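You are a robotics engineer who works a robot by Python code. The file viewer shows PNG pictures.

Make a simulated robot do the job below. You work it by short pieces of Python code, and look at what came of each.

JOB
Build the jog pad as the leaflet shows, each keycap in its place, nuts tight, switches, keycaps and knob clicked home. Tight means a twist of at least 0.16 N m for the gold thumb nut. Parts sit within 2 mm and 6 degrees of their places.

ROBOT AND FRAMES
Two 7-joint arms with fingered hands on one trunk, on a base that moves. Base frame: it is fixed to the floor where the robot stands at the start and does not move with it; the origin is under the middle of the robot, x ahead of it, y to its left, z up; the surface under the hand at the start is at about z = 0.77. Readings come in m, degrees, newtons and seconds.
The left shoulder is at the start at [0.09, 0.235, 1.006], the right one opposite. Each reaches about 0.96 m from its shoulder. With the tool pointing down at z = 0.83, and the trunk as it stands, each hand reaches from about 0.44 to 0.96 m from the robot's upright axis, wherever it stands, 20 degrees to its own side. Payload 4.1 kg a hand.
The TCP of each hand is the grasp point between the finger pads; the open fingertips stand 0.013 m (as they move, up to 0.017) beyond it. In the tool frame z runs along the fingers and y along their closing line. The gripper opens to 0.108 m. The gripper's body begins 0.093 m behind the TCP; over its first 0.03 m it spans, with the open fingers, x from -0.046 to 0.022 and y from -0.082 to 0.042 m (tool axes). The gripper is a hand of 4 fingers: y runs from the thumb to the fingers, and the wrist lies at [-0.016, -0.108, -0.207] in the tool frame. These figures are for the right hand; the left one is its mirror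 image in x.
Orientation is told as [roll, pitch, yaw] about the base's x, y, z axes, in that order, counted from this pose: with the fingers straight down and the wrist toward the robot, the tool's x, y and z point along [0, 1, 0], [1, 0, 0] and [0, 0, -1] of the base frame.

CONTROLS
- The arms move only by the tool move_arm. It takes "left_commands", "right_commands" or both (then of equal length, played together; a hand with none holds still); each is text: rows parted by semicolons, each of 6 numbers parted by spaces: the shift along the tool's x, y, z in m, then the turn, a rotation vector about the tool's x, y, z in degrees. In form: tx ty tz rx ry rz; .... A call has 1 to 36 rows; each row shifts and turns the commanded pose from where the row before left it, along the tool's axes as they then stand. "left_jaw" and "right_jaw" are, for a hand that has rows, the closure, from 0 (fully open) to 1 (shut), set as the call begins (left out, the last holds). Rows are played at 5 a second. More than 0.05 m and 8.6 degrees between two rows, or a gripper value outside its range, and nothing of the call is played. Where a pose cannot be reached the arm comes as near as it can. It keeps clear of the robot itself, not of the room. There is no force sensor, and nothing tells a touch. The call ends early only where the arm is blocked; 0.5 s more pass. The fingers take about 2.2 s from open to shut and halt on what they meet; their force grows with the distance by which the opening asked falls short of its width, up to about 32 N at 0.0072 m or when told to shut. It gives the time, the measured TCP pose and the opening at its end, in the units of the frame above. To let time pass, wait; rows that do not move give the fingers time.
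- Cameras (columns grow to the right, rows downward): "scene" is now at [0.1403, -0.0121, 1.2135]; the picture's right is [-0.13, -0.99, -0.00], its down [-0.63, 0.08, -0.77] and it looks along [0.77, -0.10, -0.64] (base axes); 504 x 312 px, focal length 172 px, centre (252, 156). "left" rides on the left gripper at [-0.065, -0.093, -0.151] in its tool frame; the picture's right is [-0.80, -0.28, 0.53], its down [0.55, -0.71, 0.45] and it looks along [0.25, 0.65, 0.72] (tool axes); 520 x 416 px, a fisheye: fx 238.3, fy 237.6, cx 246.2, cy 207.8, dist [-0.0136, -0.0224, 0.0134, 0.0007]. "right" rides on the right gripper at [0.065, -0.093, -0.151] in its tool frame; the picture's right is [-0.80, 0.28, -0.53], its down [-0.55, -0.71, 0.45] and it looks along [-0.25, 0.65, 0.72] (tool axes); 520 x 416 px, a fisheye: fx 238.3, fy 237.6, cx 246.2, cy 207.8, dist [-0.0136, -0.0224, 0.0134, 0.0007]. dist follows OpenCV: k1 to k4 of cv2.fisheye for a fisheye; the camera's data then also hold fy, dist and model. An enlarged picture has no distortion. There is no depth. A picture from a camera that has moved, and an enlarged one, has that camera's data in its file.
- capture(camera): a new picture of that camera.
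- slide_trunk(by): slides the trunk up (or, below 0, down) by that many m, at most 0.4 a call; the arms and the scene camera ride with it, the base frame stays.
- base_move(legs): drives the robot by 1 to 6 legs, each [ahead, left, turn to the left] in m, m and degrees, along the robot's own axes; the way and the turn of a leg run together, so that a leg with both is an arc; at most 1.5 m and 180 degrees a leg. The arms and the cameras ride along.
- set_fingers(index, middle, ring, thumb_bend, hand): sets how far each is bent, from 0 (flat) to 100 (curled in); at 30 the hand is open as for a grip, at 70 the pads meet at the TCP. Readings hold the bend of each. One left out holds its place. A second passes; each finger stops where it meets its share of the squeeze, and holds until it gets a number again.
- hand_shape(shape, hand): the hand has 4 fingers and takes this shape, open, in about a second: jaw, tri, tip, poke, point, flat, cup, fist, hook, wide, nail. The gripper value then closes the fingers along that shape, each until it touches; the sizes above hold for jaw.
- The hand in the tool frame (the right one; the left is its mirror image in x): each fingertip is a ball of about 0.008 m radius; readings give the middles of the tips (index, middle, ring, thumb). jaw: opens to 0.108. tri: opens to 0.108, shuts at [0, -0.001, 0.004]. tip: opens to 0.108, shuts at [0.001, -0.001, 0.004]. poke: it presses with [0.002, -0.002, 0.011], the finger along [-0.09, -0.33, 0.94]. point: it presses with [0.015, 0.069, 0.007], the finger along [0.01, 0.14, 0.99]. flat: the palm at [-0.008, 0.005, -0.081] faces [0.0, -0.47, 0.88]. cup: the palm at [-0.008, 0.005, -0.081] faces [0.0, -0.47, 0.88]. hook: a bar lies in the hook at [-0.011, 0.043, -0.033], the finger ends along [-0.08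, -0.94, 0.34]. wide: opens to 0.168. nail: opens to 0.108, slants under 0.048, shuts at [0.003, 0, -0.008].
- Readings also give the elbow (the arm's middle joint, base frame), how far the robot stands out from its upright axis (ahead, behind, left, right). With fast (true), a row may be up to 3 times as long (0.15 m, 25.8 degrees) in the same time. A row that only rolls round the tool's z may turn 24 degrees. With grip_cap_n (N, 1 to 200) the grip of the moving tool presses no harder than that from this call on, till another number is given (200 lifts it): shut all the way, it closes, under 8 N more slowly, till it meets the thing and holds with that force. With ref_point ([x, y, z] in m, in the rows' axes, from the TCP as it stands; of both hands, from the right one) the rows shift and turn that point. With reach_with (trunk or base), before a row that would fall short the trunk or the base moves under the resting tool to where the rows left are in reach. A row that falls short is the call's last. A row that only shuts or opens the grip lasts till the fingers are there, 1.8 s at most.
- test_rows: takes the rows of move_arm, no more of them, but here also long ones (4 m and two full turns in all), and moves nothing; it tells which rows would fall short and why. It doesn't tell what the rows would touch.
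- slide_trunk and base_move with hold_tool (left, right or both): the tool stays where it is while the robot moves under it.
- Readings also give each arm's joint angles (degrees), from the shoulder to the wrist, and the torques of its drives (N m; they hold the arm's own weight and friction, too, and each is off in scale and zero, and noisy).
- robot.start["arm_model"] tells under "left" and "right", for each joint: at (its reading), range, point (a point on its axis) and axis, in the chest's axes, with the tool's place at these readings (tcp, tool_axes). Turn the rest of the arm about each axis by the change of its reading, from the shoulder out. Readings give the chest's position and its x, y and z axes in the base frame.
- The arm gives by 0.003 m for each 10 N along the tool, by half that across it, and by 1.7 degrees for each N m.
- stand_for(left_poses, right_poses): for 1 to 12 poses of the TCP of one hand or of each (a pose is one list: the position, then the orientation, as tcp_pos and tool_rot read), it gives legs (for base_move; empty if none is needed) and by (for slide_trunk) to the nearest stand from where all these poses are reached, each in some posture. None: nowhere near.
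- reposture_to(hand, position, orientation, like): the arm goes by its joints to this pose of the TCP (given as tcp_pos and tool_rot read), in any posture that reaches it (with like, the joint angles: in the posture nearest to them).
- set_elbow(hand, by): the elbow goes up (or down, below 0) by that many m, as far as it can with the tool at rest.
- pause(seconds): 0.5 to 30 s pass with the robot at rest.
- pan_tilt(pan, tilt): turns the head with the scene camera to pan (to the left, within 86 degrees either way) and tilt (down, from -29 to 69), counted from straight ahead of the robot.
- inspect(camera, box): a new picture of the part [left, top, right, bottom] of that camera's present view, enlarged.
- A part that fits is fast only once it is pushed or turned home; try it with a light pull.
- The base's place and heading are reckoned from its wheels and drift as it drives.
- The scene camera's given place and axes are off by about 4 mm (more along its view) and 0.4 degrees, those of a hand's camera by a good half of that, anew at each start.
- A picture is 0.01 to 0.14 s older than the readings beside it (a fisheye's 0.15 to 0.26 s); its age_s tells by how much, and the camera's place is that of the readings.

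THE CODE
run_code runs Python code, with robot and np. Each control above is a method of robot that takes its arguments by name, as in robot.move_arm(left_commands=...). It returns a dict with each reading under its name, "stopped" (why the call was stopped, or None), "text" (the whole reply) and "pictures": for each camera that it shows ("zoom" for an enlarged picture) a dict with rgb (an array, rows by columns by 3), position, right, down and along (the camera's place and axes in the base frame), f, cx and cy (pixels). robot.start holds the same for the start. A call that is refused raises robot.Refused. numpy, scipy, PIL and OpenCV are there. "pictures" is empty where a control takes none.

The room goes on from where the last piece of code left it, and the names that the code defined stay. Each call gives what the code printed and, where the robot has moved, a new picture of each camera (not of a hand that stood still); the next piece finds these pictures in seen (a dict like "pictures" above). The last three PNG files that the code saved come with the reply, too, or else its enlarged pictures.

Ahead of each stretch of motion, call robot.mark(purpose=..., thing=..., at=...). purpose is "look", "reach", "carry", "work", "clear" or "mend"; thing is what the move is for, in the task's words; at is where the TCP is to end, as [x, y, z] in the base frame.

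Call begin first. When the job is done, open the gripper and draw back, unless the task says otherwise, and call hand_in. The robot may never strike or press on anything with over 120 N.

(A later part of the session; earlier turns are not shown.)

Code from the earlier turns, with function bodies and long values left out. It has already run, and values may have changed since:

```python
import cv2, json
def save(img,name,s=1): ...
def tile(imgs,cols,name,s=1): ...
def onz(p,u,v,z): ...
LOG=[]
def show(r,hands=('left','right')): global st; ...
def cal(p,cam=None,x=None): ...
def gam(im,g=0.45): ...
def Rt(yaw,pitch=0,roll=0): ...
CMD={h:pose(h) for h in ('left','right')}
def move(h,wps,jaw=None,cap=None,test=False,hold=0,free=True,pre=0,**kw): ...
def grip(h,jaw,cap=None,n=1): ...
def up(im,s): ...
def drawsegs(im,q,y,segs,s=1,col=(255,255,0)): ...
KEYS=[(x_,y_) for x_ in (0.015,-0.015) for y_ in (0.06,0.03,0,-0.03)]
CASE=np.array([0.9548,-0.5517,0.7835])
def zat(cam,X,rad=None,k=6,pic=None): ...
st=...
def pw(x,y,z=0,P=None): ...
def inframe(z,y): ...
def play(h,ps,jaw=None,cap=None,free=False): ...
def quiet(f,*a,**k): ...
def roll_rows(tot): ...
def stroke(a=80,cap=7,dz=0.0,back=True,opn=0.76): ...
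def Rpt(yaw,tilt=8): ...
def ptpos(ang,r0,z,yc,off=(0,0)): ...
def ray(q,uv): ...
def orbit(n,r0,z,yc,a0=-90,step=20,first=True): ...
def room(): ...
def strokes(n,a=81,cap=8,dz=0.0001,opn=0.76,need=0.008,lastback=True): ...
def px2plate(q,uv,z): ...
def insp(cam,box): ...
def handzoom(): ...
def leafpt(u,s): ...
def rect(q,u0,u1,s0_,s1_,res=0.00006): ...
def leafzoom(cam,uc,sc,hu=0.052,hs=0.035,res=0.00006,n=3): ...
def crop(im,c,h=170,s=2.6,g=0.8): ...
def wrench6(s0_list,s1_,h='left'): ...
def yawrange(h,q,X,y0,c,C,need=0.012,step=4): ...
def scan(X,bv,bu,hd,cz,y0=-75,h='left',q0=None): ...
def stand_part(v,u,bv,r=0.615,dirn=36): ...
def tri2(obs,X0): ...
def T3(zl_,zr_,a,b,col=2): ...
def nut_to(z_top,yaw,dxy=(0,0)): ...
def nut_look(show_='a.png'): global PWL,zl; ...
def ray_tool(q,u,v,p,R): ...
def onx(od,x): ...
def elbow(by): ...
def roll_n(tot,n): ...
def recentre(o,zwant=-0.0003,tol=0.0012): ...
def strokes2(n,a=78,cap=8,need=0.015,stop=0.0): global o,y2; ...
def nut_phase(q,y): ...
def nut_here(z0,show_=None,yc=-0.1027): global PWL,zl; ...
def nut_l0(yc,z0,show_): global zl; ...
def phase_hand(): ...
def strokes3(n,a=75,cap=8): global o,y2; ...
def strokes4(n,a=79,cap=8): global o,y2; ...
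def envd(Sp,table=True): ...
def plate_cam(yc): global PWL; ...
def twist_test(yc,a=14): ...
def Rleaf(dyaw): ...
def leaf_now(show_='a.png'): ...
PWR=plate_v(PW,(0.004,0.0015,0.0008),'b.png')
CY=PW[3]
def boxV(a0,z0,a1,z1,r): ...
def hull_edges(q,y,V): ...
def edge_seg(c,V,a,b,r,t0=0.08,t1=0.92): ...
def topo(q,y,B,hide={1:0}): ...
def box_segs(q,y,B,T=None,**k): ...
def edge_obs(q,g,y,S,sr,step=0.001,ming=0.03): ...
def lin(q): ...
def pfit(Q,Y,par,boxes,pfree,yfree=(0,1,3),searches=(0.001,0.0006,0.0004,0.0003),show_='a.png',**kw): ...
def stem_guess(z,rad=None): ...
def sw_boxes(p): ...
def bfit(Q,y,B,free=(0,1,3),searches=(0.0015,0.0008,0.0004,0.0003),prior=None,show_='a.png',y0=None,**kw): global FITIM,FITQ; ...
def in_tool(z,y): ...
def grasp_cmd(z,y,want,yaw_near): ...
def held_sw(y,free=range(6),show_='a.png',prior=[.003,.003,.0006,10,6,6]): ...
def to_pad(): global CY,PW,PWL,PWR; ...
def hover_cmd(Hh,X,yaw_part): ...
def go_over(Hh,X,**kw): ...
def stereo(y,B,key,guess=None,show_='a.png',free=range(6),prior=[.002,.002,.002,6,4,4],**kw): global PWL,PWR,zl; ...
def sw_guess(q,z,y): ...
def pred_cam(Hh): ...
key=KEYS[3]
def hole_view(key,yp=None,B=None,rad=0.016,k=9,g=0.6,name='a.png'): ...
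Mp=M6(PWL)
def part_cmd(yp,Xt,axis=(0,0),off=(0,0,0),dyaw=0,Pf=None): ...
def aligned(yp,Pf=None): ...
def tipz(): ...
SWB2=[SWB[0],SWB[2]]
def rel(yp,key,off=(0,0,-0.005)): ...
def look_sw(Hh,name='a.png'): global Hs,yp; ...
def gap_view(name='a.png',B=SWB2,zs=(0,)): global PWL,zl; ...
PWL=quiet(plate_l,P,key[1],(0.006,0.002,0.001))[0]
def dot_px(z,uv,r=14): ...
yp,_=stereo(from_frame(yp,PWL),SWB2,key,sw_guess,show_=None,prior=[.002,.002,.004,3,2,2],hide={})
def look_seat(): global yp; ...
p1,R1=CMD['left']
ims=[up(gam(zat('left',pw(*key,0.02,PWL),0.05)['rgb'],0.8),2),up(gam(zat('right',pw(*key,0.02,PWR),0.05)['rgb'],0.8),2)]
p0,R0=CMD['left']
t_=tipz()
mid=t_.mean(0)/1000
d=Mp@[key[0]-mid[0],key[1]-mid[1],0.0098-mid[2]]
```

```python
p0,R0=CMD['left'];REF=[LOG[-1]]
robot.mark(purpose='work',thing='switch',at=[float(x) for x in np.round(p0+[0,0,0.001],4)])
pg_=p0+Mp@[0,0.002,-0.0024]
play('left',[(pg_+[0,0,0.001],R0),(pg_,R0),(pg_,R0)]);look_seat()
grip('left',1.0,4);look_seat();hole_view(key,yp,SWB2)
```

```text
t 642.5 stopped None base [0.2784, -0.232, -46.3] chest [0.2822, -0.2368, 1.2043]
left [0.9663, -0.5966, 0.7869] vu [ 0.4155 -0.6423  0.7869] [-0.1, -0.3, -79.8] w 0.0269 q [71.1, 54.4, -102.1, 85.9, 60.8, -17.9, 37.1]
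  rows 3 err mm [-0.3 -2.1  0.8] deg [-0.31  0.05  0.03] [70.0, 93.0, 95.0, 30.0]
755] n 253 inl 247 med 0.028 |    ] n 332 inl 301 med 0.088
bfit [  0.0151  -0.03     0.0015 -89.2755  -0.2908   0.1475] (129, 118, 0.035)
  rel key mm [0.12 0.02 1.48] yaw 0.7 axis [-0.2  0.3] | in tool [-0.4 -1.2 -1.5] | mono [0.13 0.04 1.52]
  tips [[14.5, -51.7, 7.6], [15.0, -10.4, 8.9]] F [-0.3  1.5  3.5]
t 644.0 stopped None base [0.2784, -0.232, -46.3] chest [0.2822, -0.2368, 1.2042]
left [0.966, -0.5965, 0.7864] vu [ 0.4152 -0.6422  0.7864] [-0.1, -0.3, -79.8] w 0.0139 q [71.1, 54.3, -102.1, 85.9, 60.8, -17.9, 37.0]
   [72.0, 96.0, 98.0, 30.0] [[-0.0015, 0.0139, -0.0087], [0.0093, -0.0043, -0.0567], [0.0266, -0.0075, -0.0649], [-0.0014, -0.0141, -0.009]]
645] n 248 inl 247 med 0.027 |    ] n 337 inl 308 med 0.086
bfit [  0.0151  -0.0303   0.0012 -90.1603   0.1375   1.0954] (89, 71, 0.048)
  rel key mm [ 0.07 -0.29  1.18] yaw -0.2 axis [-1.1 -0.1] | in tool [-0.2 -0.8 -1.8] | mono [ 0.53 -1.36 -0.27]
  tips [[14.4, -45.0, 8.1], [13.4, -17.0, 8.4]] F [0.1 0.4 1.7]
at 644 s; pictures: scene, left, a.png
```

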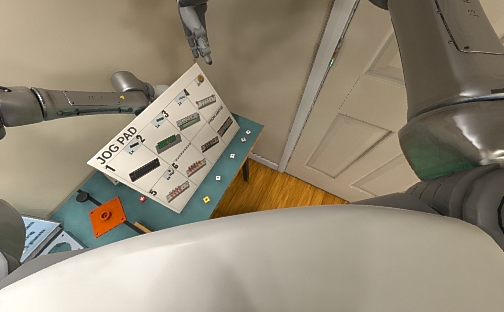

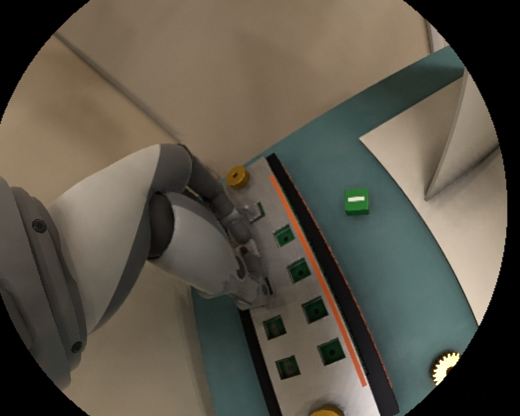

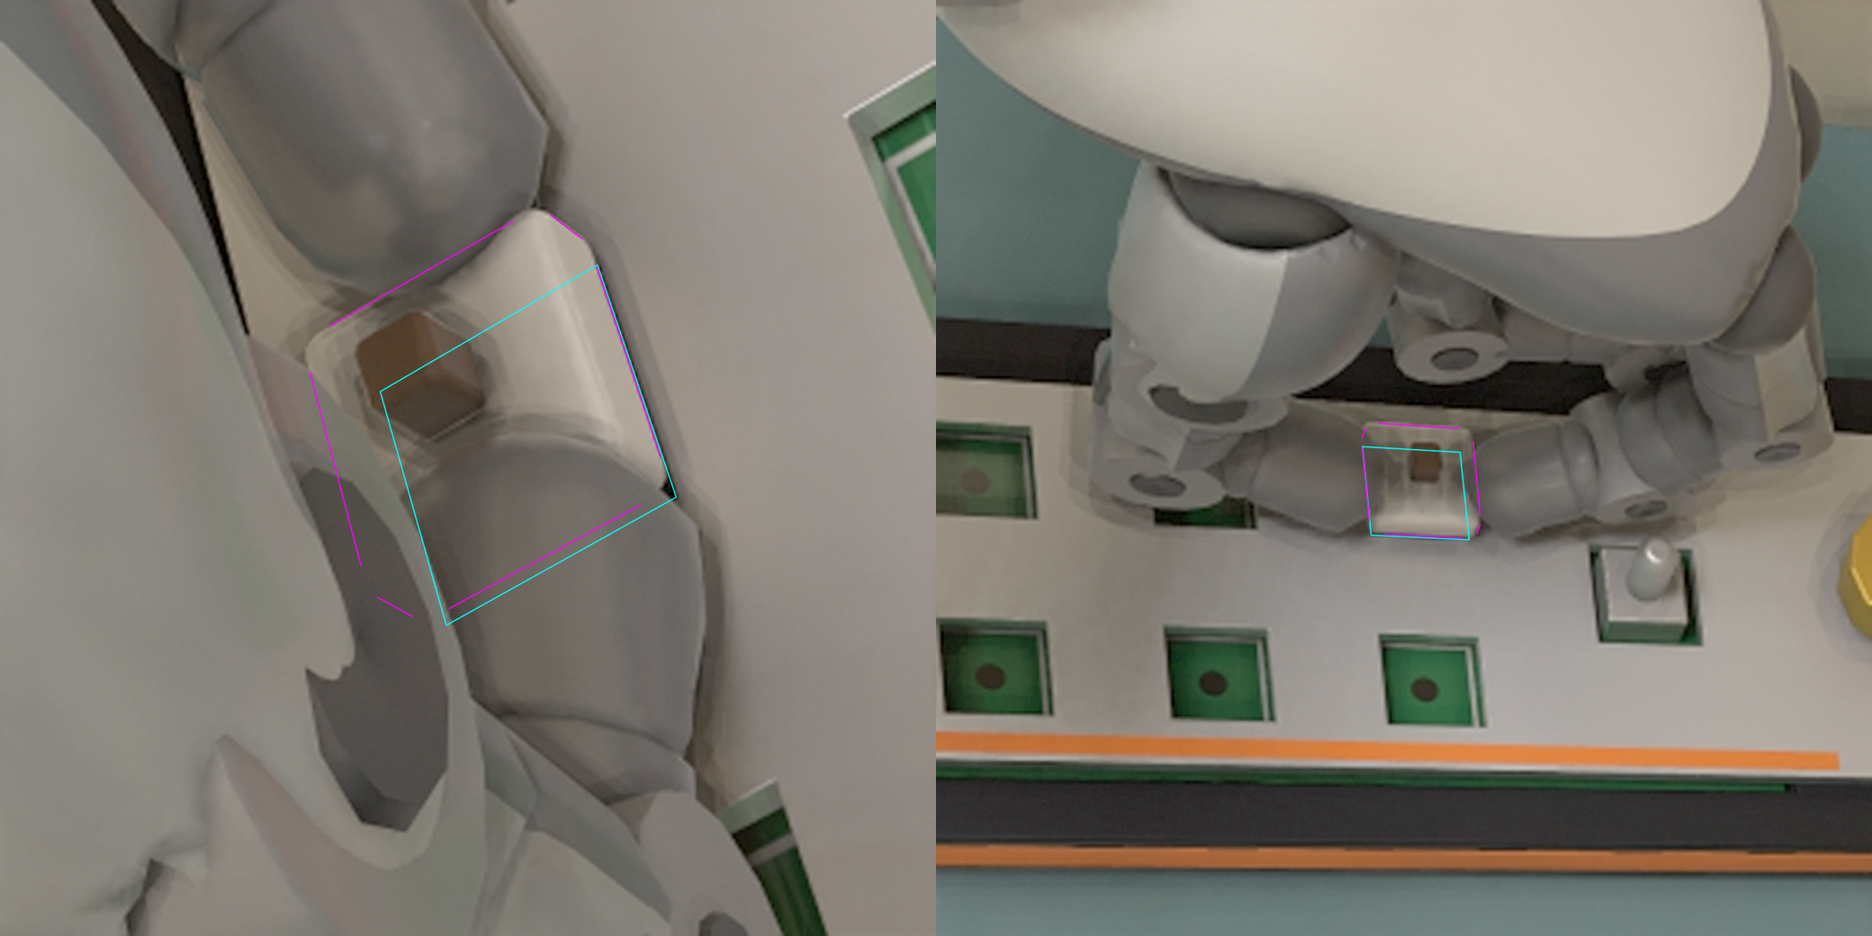

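```python
p0,R0=CMD['left']
play('left',[(p0+[0,0,z_],R0) for z_ in (0.001,0.002,0.003,0.003)])
Hs=look_seat();hole_view(key,yp,SWB2)
```

```text
t 645.0 stopped None base [0.2784, -0.232, -46.3] chest [0.2823, -0.2369, 1.2042]
left [0.9647, -0.595, 0.7898] vu [ 0.4141 -0.6405  0.7898] [-0.1, -0.2, -79.8] w 0.0134 q [71.3, 54.6, -102.1, 86.2, 60.8, -18.1, 37.0]
  rows 4 err mm [-1.9 -0.5  0.7] deg [-0.21  0.06  0.03] [72.0, 98.0, 100.0, 30.0]
356] n 253 inl 251 med 0.027 |     ] n 335 inl 306 med 0.08
bfit [  0.0155  -0.0305   0.0025 -90.2474   1.9575  -1.9939] (90, 78, 0.047)
  rel key mm [ 0.54 -0.53  2.46] yaw -0.2 axis [ 2. -2.] | in tool [-0.6 -0.6 -1. ] | mono [ 0.79 -1.15  1.64]
  tips [[15.3, -45.1, 10.2], [14.4, -17.1, 10.5]] F [-0.3 -0.4 -0.2]
at 645 s; pictures: scene, a.png
```

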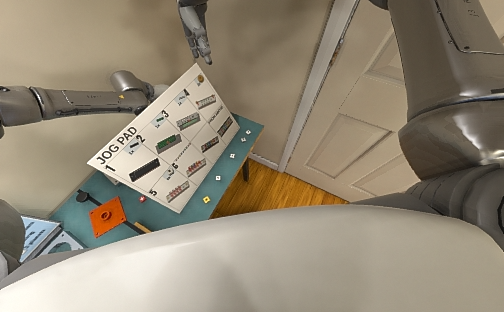

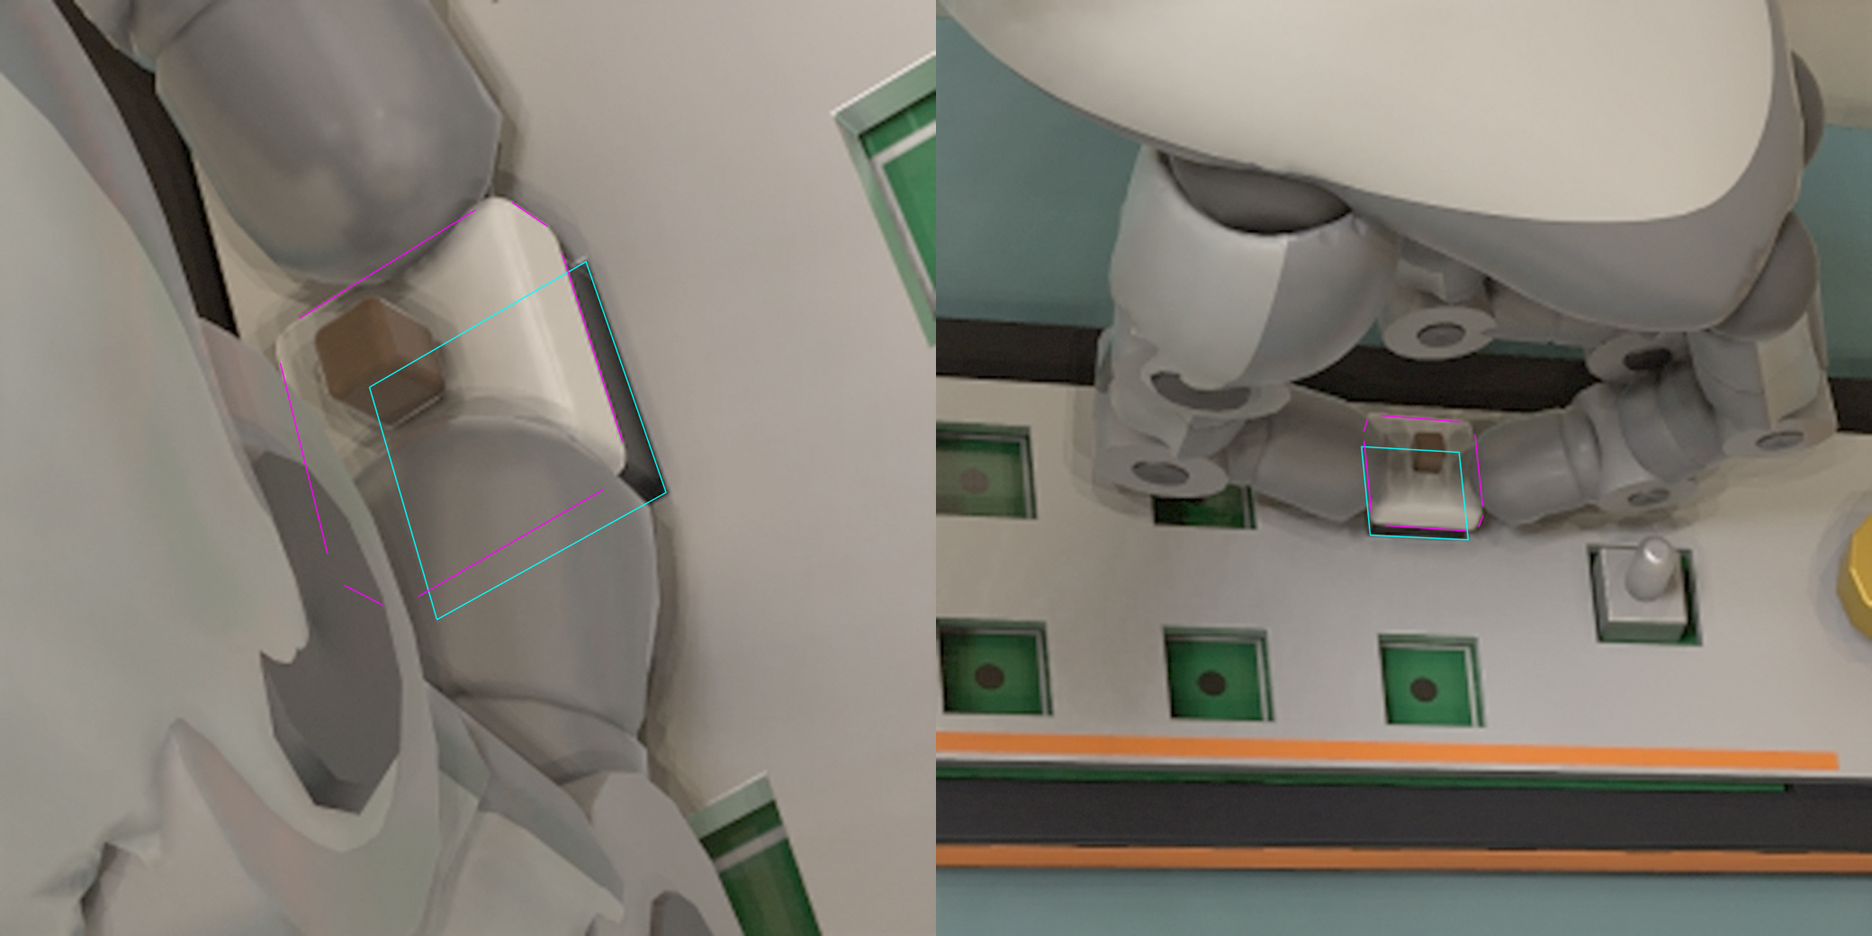

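```python
PICS=[];seen_ids=set()
def walk(nm,v,dep=0):
    if isinstance(v,dict):
        if 'rgb' in v and 'position' in v:
            if id(v['rgb']) not in seen_ids: seen_ids.add(id(v['rgb']));PICS.append((nm,v))
        elif dep<3 and len(v)<200:
            for k,x in v.items(): walk(nm+'.'+str(k),x,dep+1)
    elif isinstance(v,(list,tuple)) and dep<3 and len(v)<200:
        for i,x in enumerate(v): walk(nm+'[%d]'%i,x,dep+1)
for k,v in list(globals().items()):
    if k not in('PICS','LOG'): walk(k,v)
print(len(PICS),CASE)
ims=[]
for i,(nm,v) in enumerate(PICS):
    im=cv2.resize(gam(v['rgb'],0.7),(200,170),interpolation=cv2.INTER_AREA);cv2.putText(im,'%d %s'%(i,nm[:16]),(2,14),0,0.45,(255,255,0),1);ims.append(im)
tile(ims[:80],10,'a.png',1)
if len(ims)>80: tile(ims[80:160],10,'b.png',1)
```

```text
135 [ 0.9548 -0.5517  0.7835]
at 645 s; pictures: a.png, b.png
```

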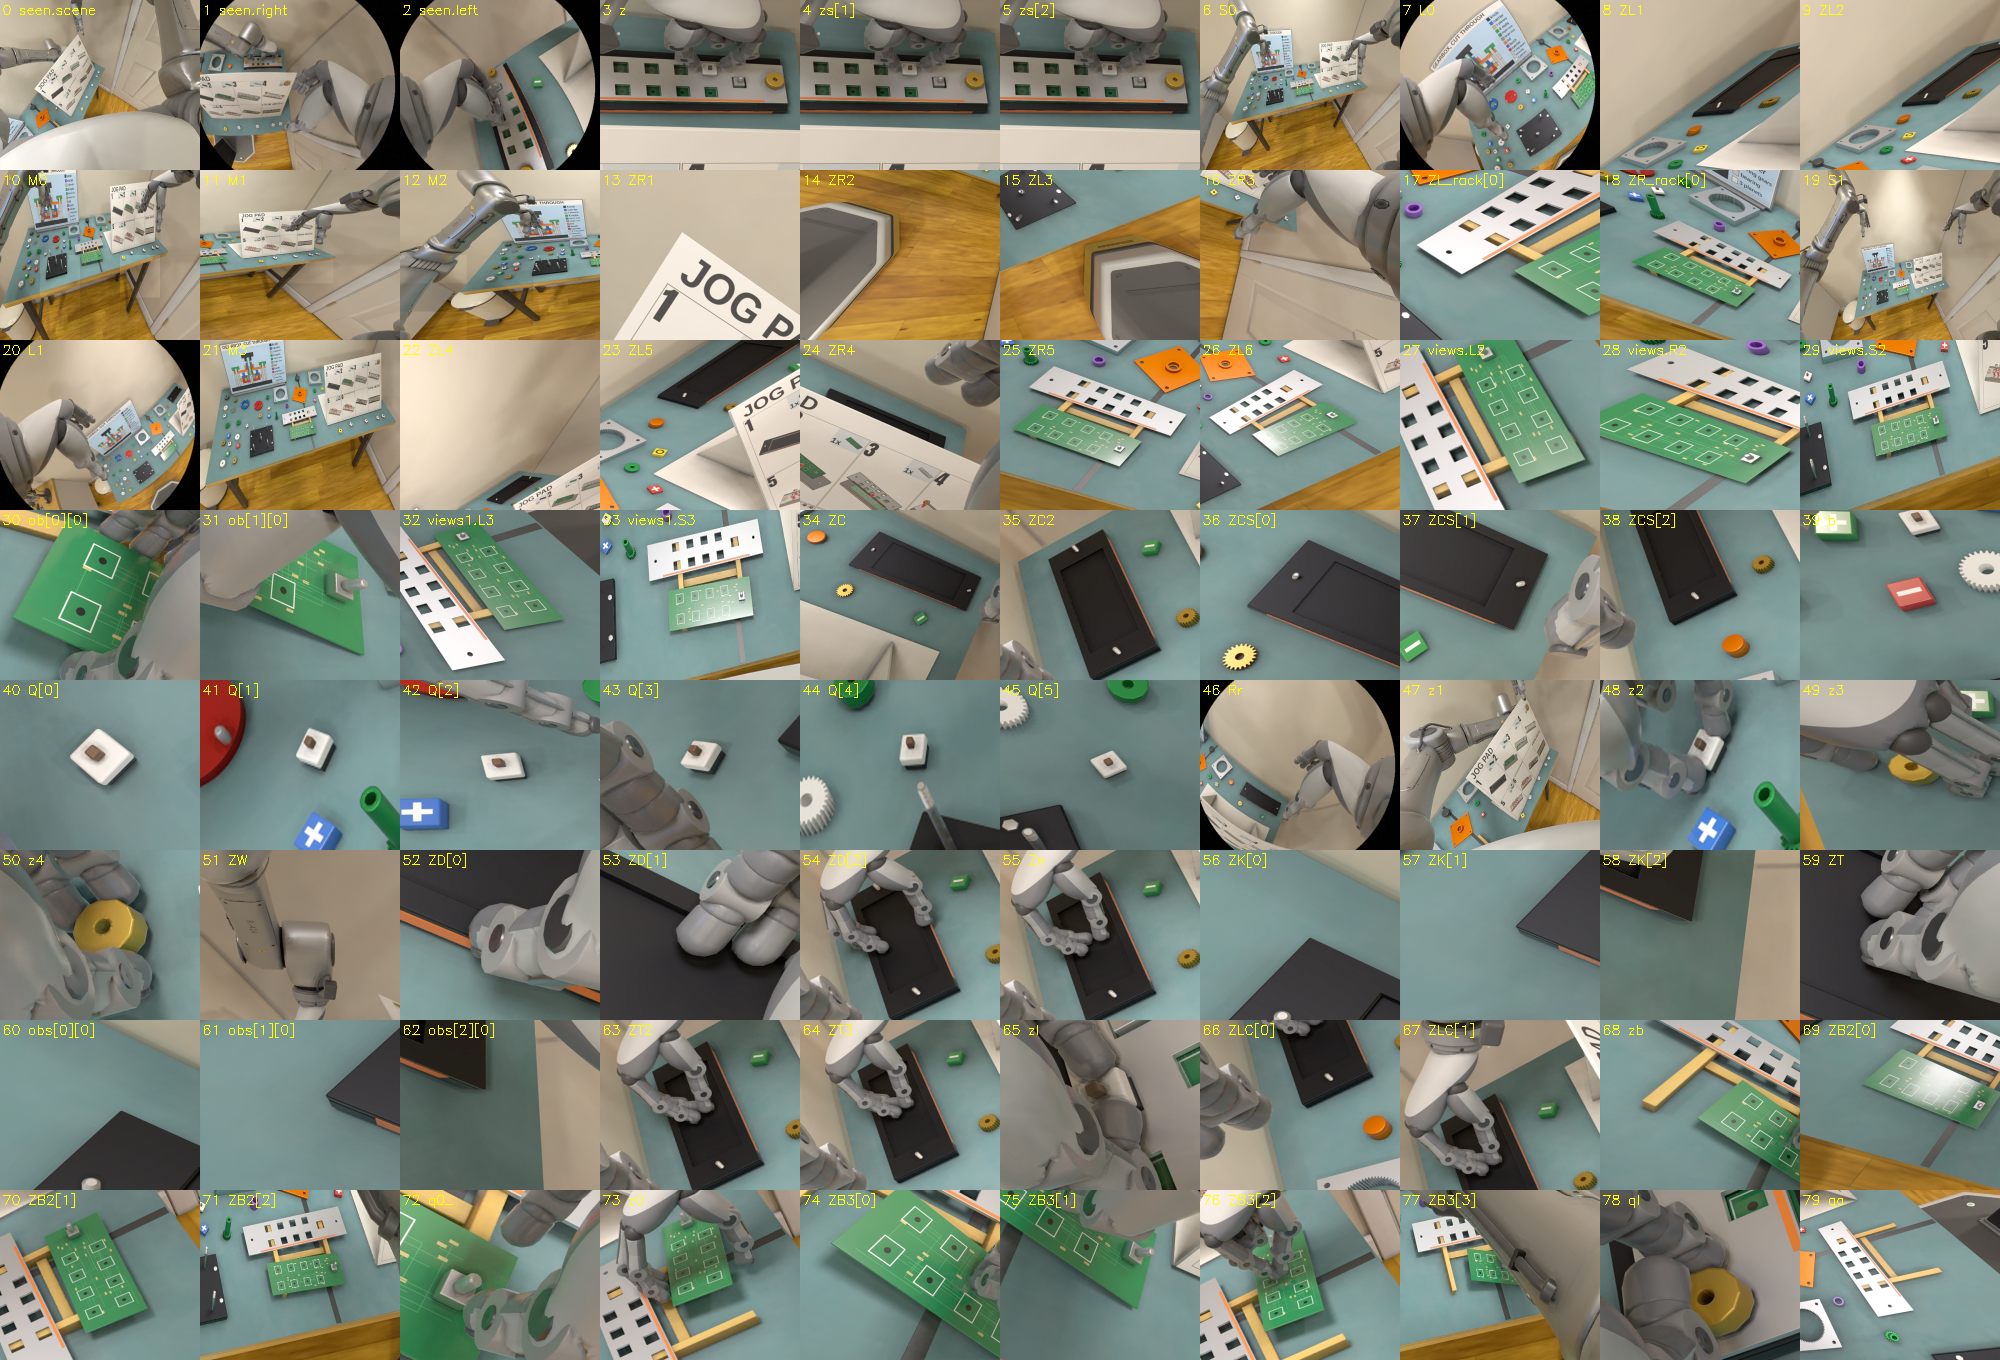

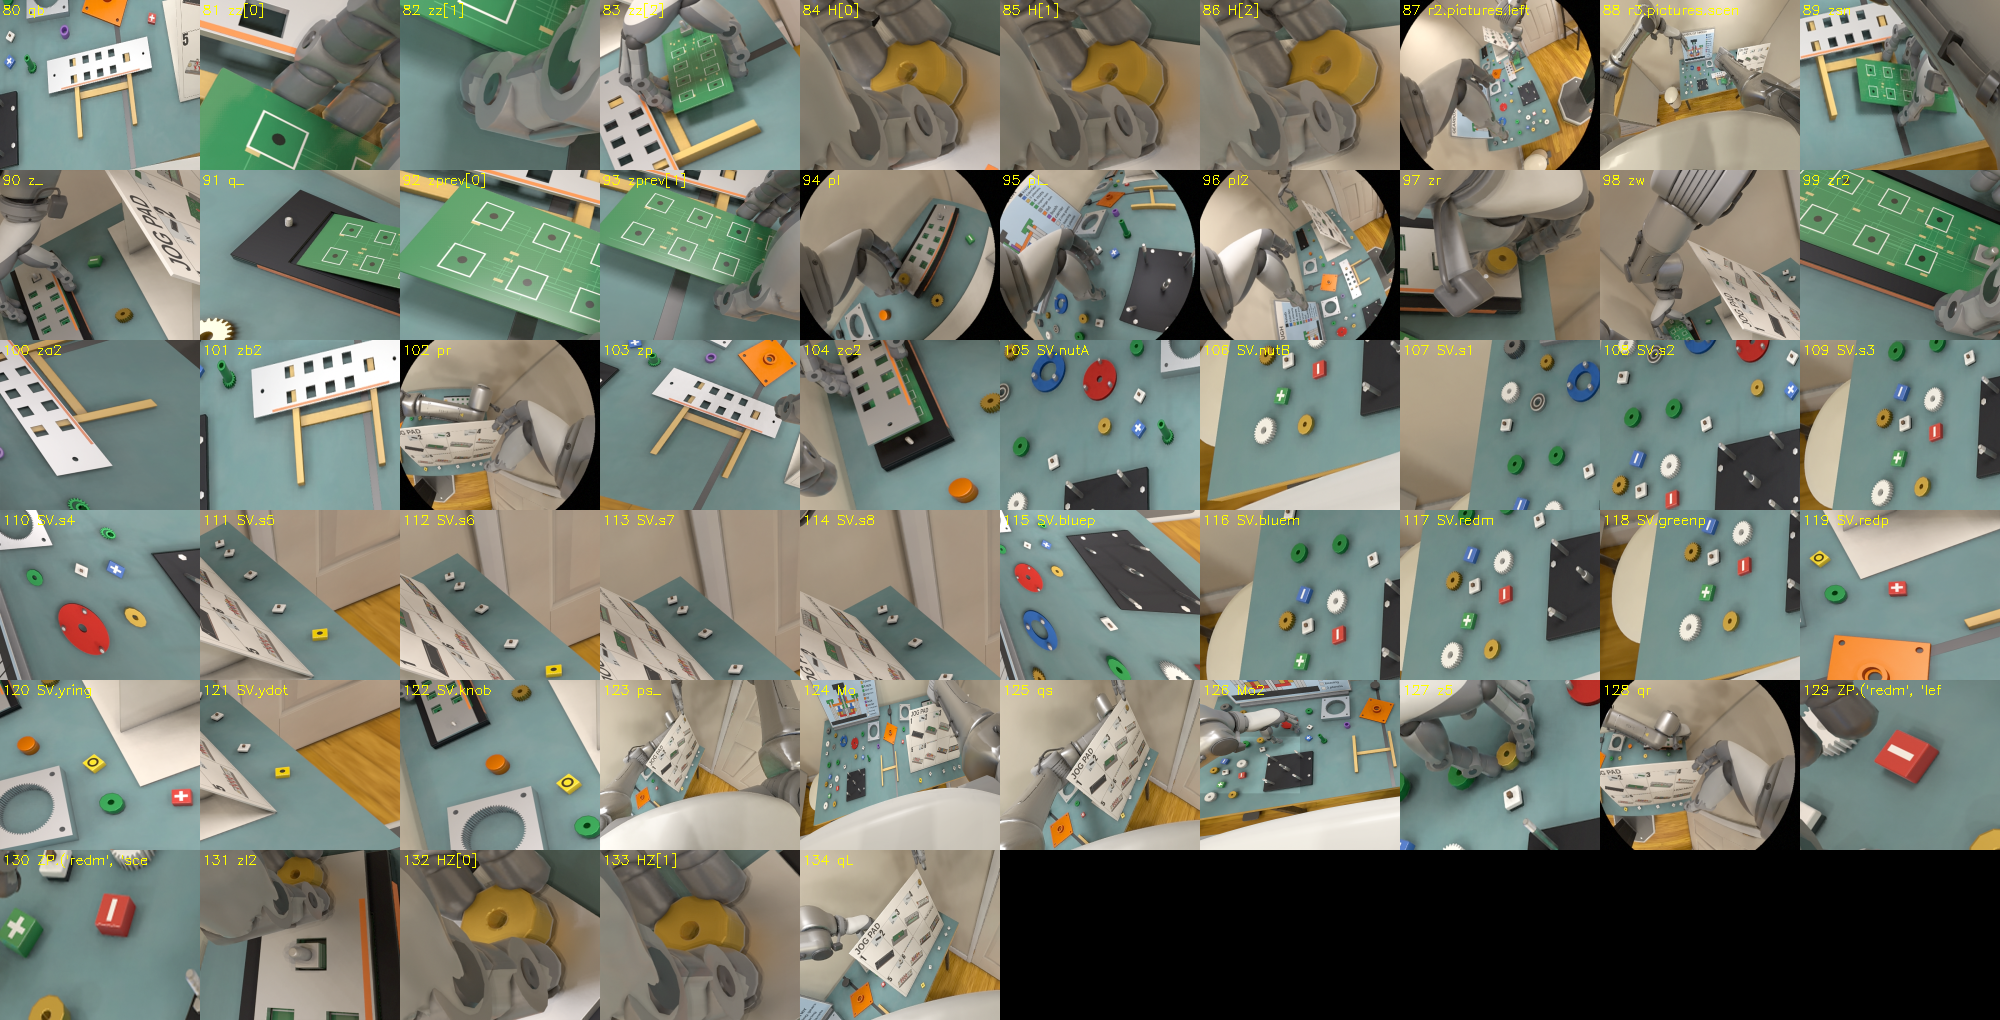

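```python
tile([up(gam(PICS[i][1]['rgb'],0.5),2) for i in (35,36,37,38,91,104)],3,'a.png',0.64)
tile([up(gam(PICS[i][1]['rgb'],0.5),2) for i in (53,59,99,131)],2,'b.png',0.8)
```

```text
at 645 s; pictures: a.png, b.png
```

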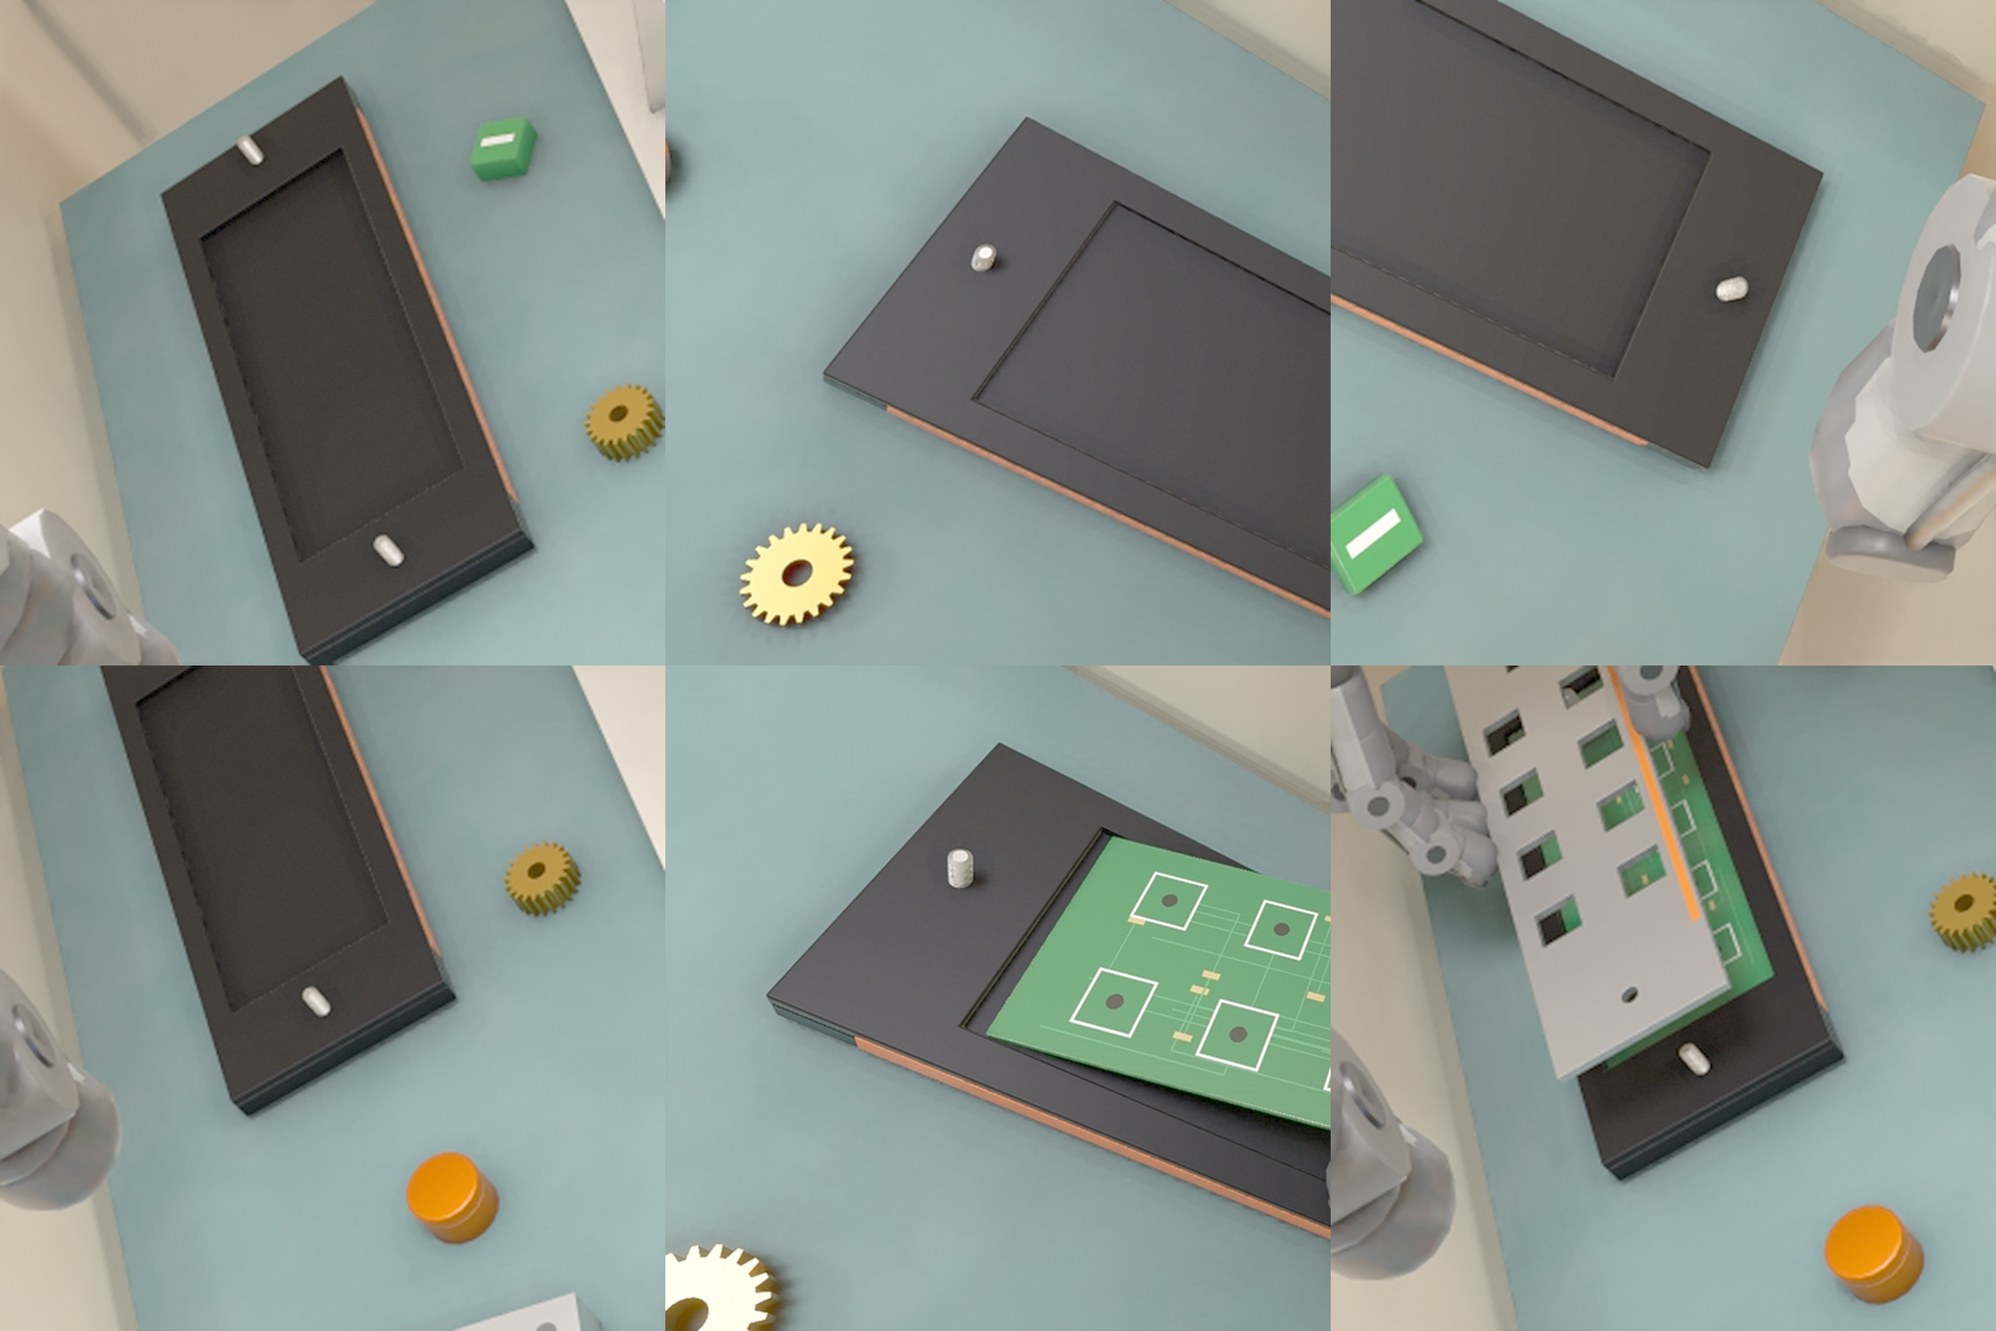

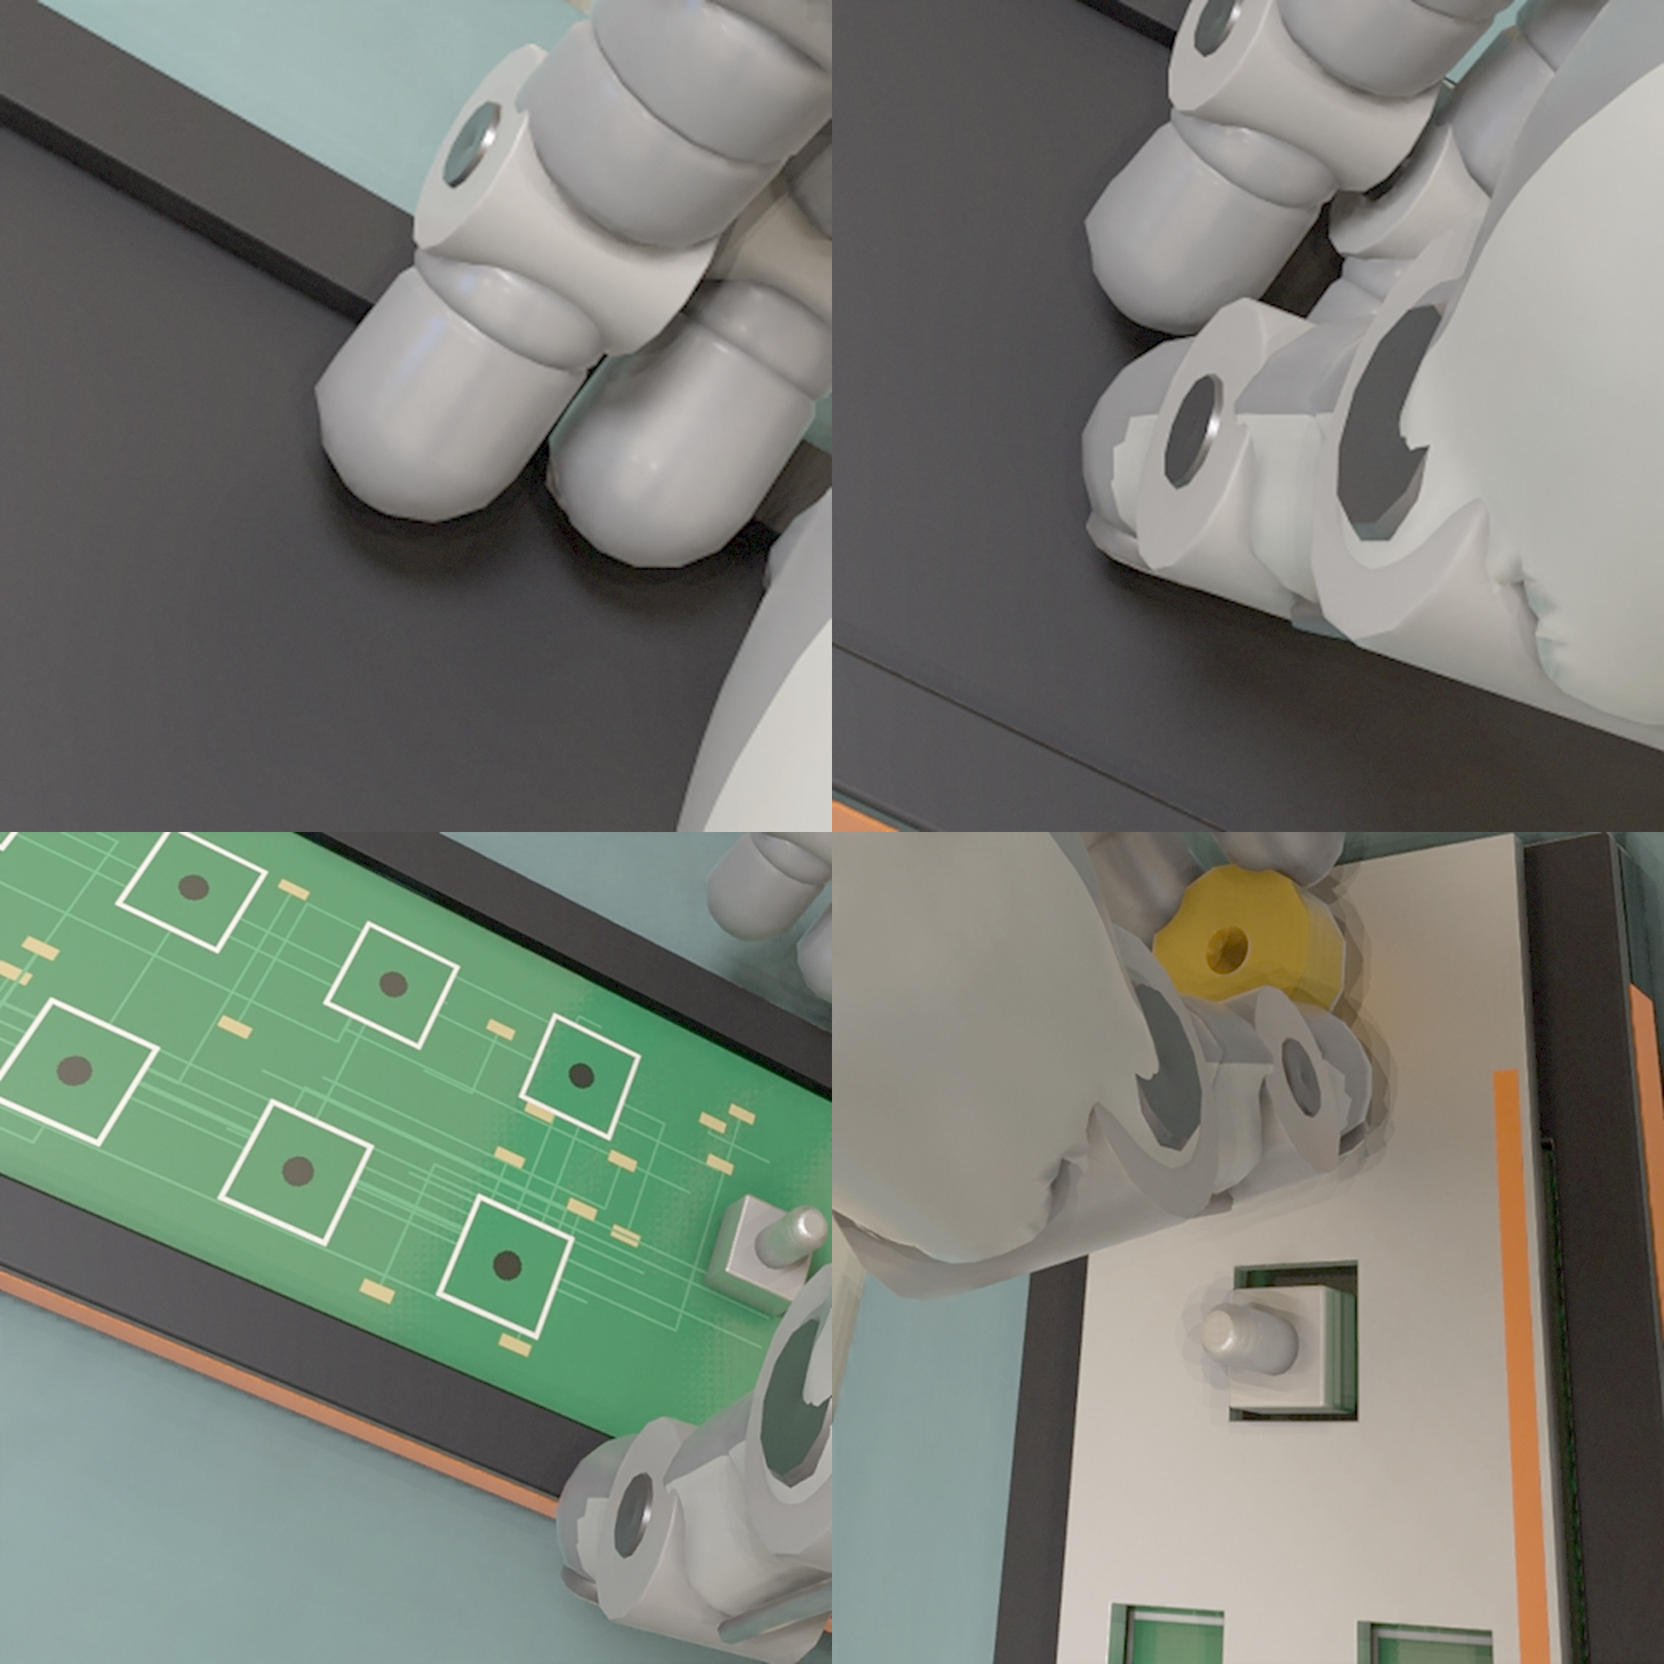

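```python
q=cal(PICS[53][1]);s=1/1.6
def wall(q,top1,top2,bot,z0):
    A=onz(q,*top1,z0);B=onz(q,*top2,z0);n=np.cross(B-A,[0,0,1]);n/=np.linalg.norm(n);o,d=ray(q,*bot);X=o+d*((A-o)@n)/(d@n);return round((z0-X[2])*1000,2),round(float(abs(d@n/d[2])),2)
im=up(gam(PICS[53][1]['rgb'][30:230,0:260],0.4),6);save(im,'a.png',1)
g=cv2.GaussianBlur(PICS[53][1]['rgb'].astype(np.float32).sum(2),(0,0),0.7)
for u in (20,60,100,160,200):
    v0=int(55+u*0.556);print(u,v0-12,np.round(g[v0-12:v0+30,u]).astype(int).tolist())
z=zat('left',pw(*KEYS[7],-0.002,PWL),k=14);q7=inframe(z,PWL);im=up(gam(z['rgb'],0.7),3)
for zz,col in ((0,(255,0,255)),(-0.002,(0,255,255)),(-0.003,(255,255,0))):
    x_,y_=KEYS[7];h=0.0071;drawsegs(im,q7,np.zeros(6),[((x_+h,y_+h,zz),(x_+h,y_+h*0.3,zz),1),((x_-h,y_-h,zz),(x_-h*0.3,y_-h,zz),1)],3,col)
save(im[300:1260,300:1260],'b.png',1)
```

```text
20 54 [95, 96, 96, 95, 93, 92, 94, 96, 96, 95, 93, 93, 96, 103, 101, 79, 52, 33, 21, 17, 16, 17, 17, 17, 17, 15, 15, 15, 15, 14, 13, 12, 12, 15, 20, 28, 37, 46, 55, 63, 67, 68]
60 76 [94, 94, 95, 95, 95, 95, 94, 94, 93, 93, 94, 92, 92, 98, 101, 87, 61, 37, 23, 17, 14, 14, 16, 17, 17, 16, 14, 14, 14, 13, 11, 11, 12, 12, 15, 22, 30, 39, 48, 57, 64, 66]
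100 98 [90, 90, 90, 92, 92, 90, 89, 91, 92, 91, 91, 91, 90, 94, 99, 94, 75, 51, 31, 20, 19, 19, 18, 20, 20, 20, 18, 17, 16, 16, 15, 14, 14, 13, 13, 17, 25, 36, 45, 53, 58, 62]
160 131 [89, 89, 90, 90, 89, 89, 90, 90, 89, 89, 88, 88, 89, 88, 87, 92, 91, 72, 44, 26, 17, 15, 15, 15, 15, 16, 16, 14, 12, 12, 12, 14, 13, 10, 9, 11, 19, 30, 39, 45, 52, 57]
200 154 [90, 88, 87, 87, 89, 89, 88, 87, 87, 88, 87, 87, 86, 86, 89, 92, 82, 56, 33, 23, 19, 16, 17, 18, 16, 15, 14, 13, 13, 12, 13, 13, 11, 10, 13, 17, 23, 31, 38, 46, 53, 57]
at 645 s; pictures: a.png, b.png
```

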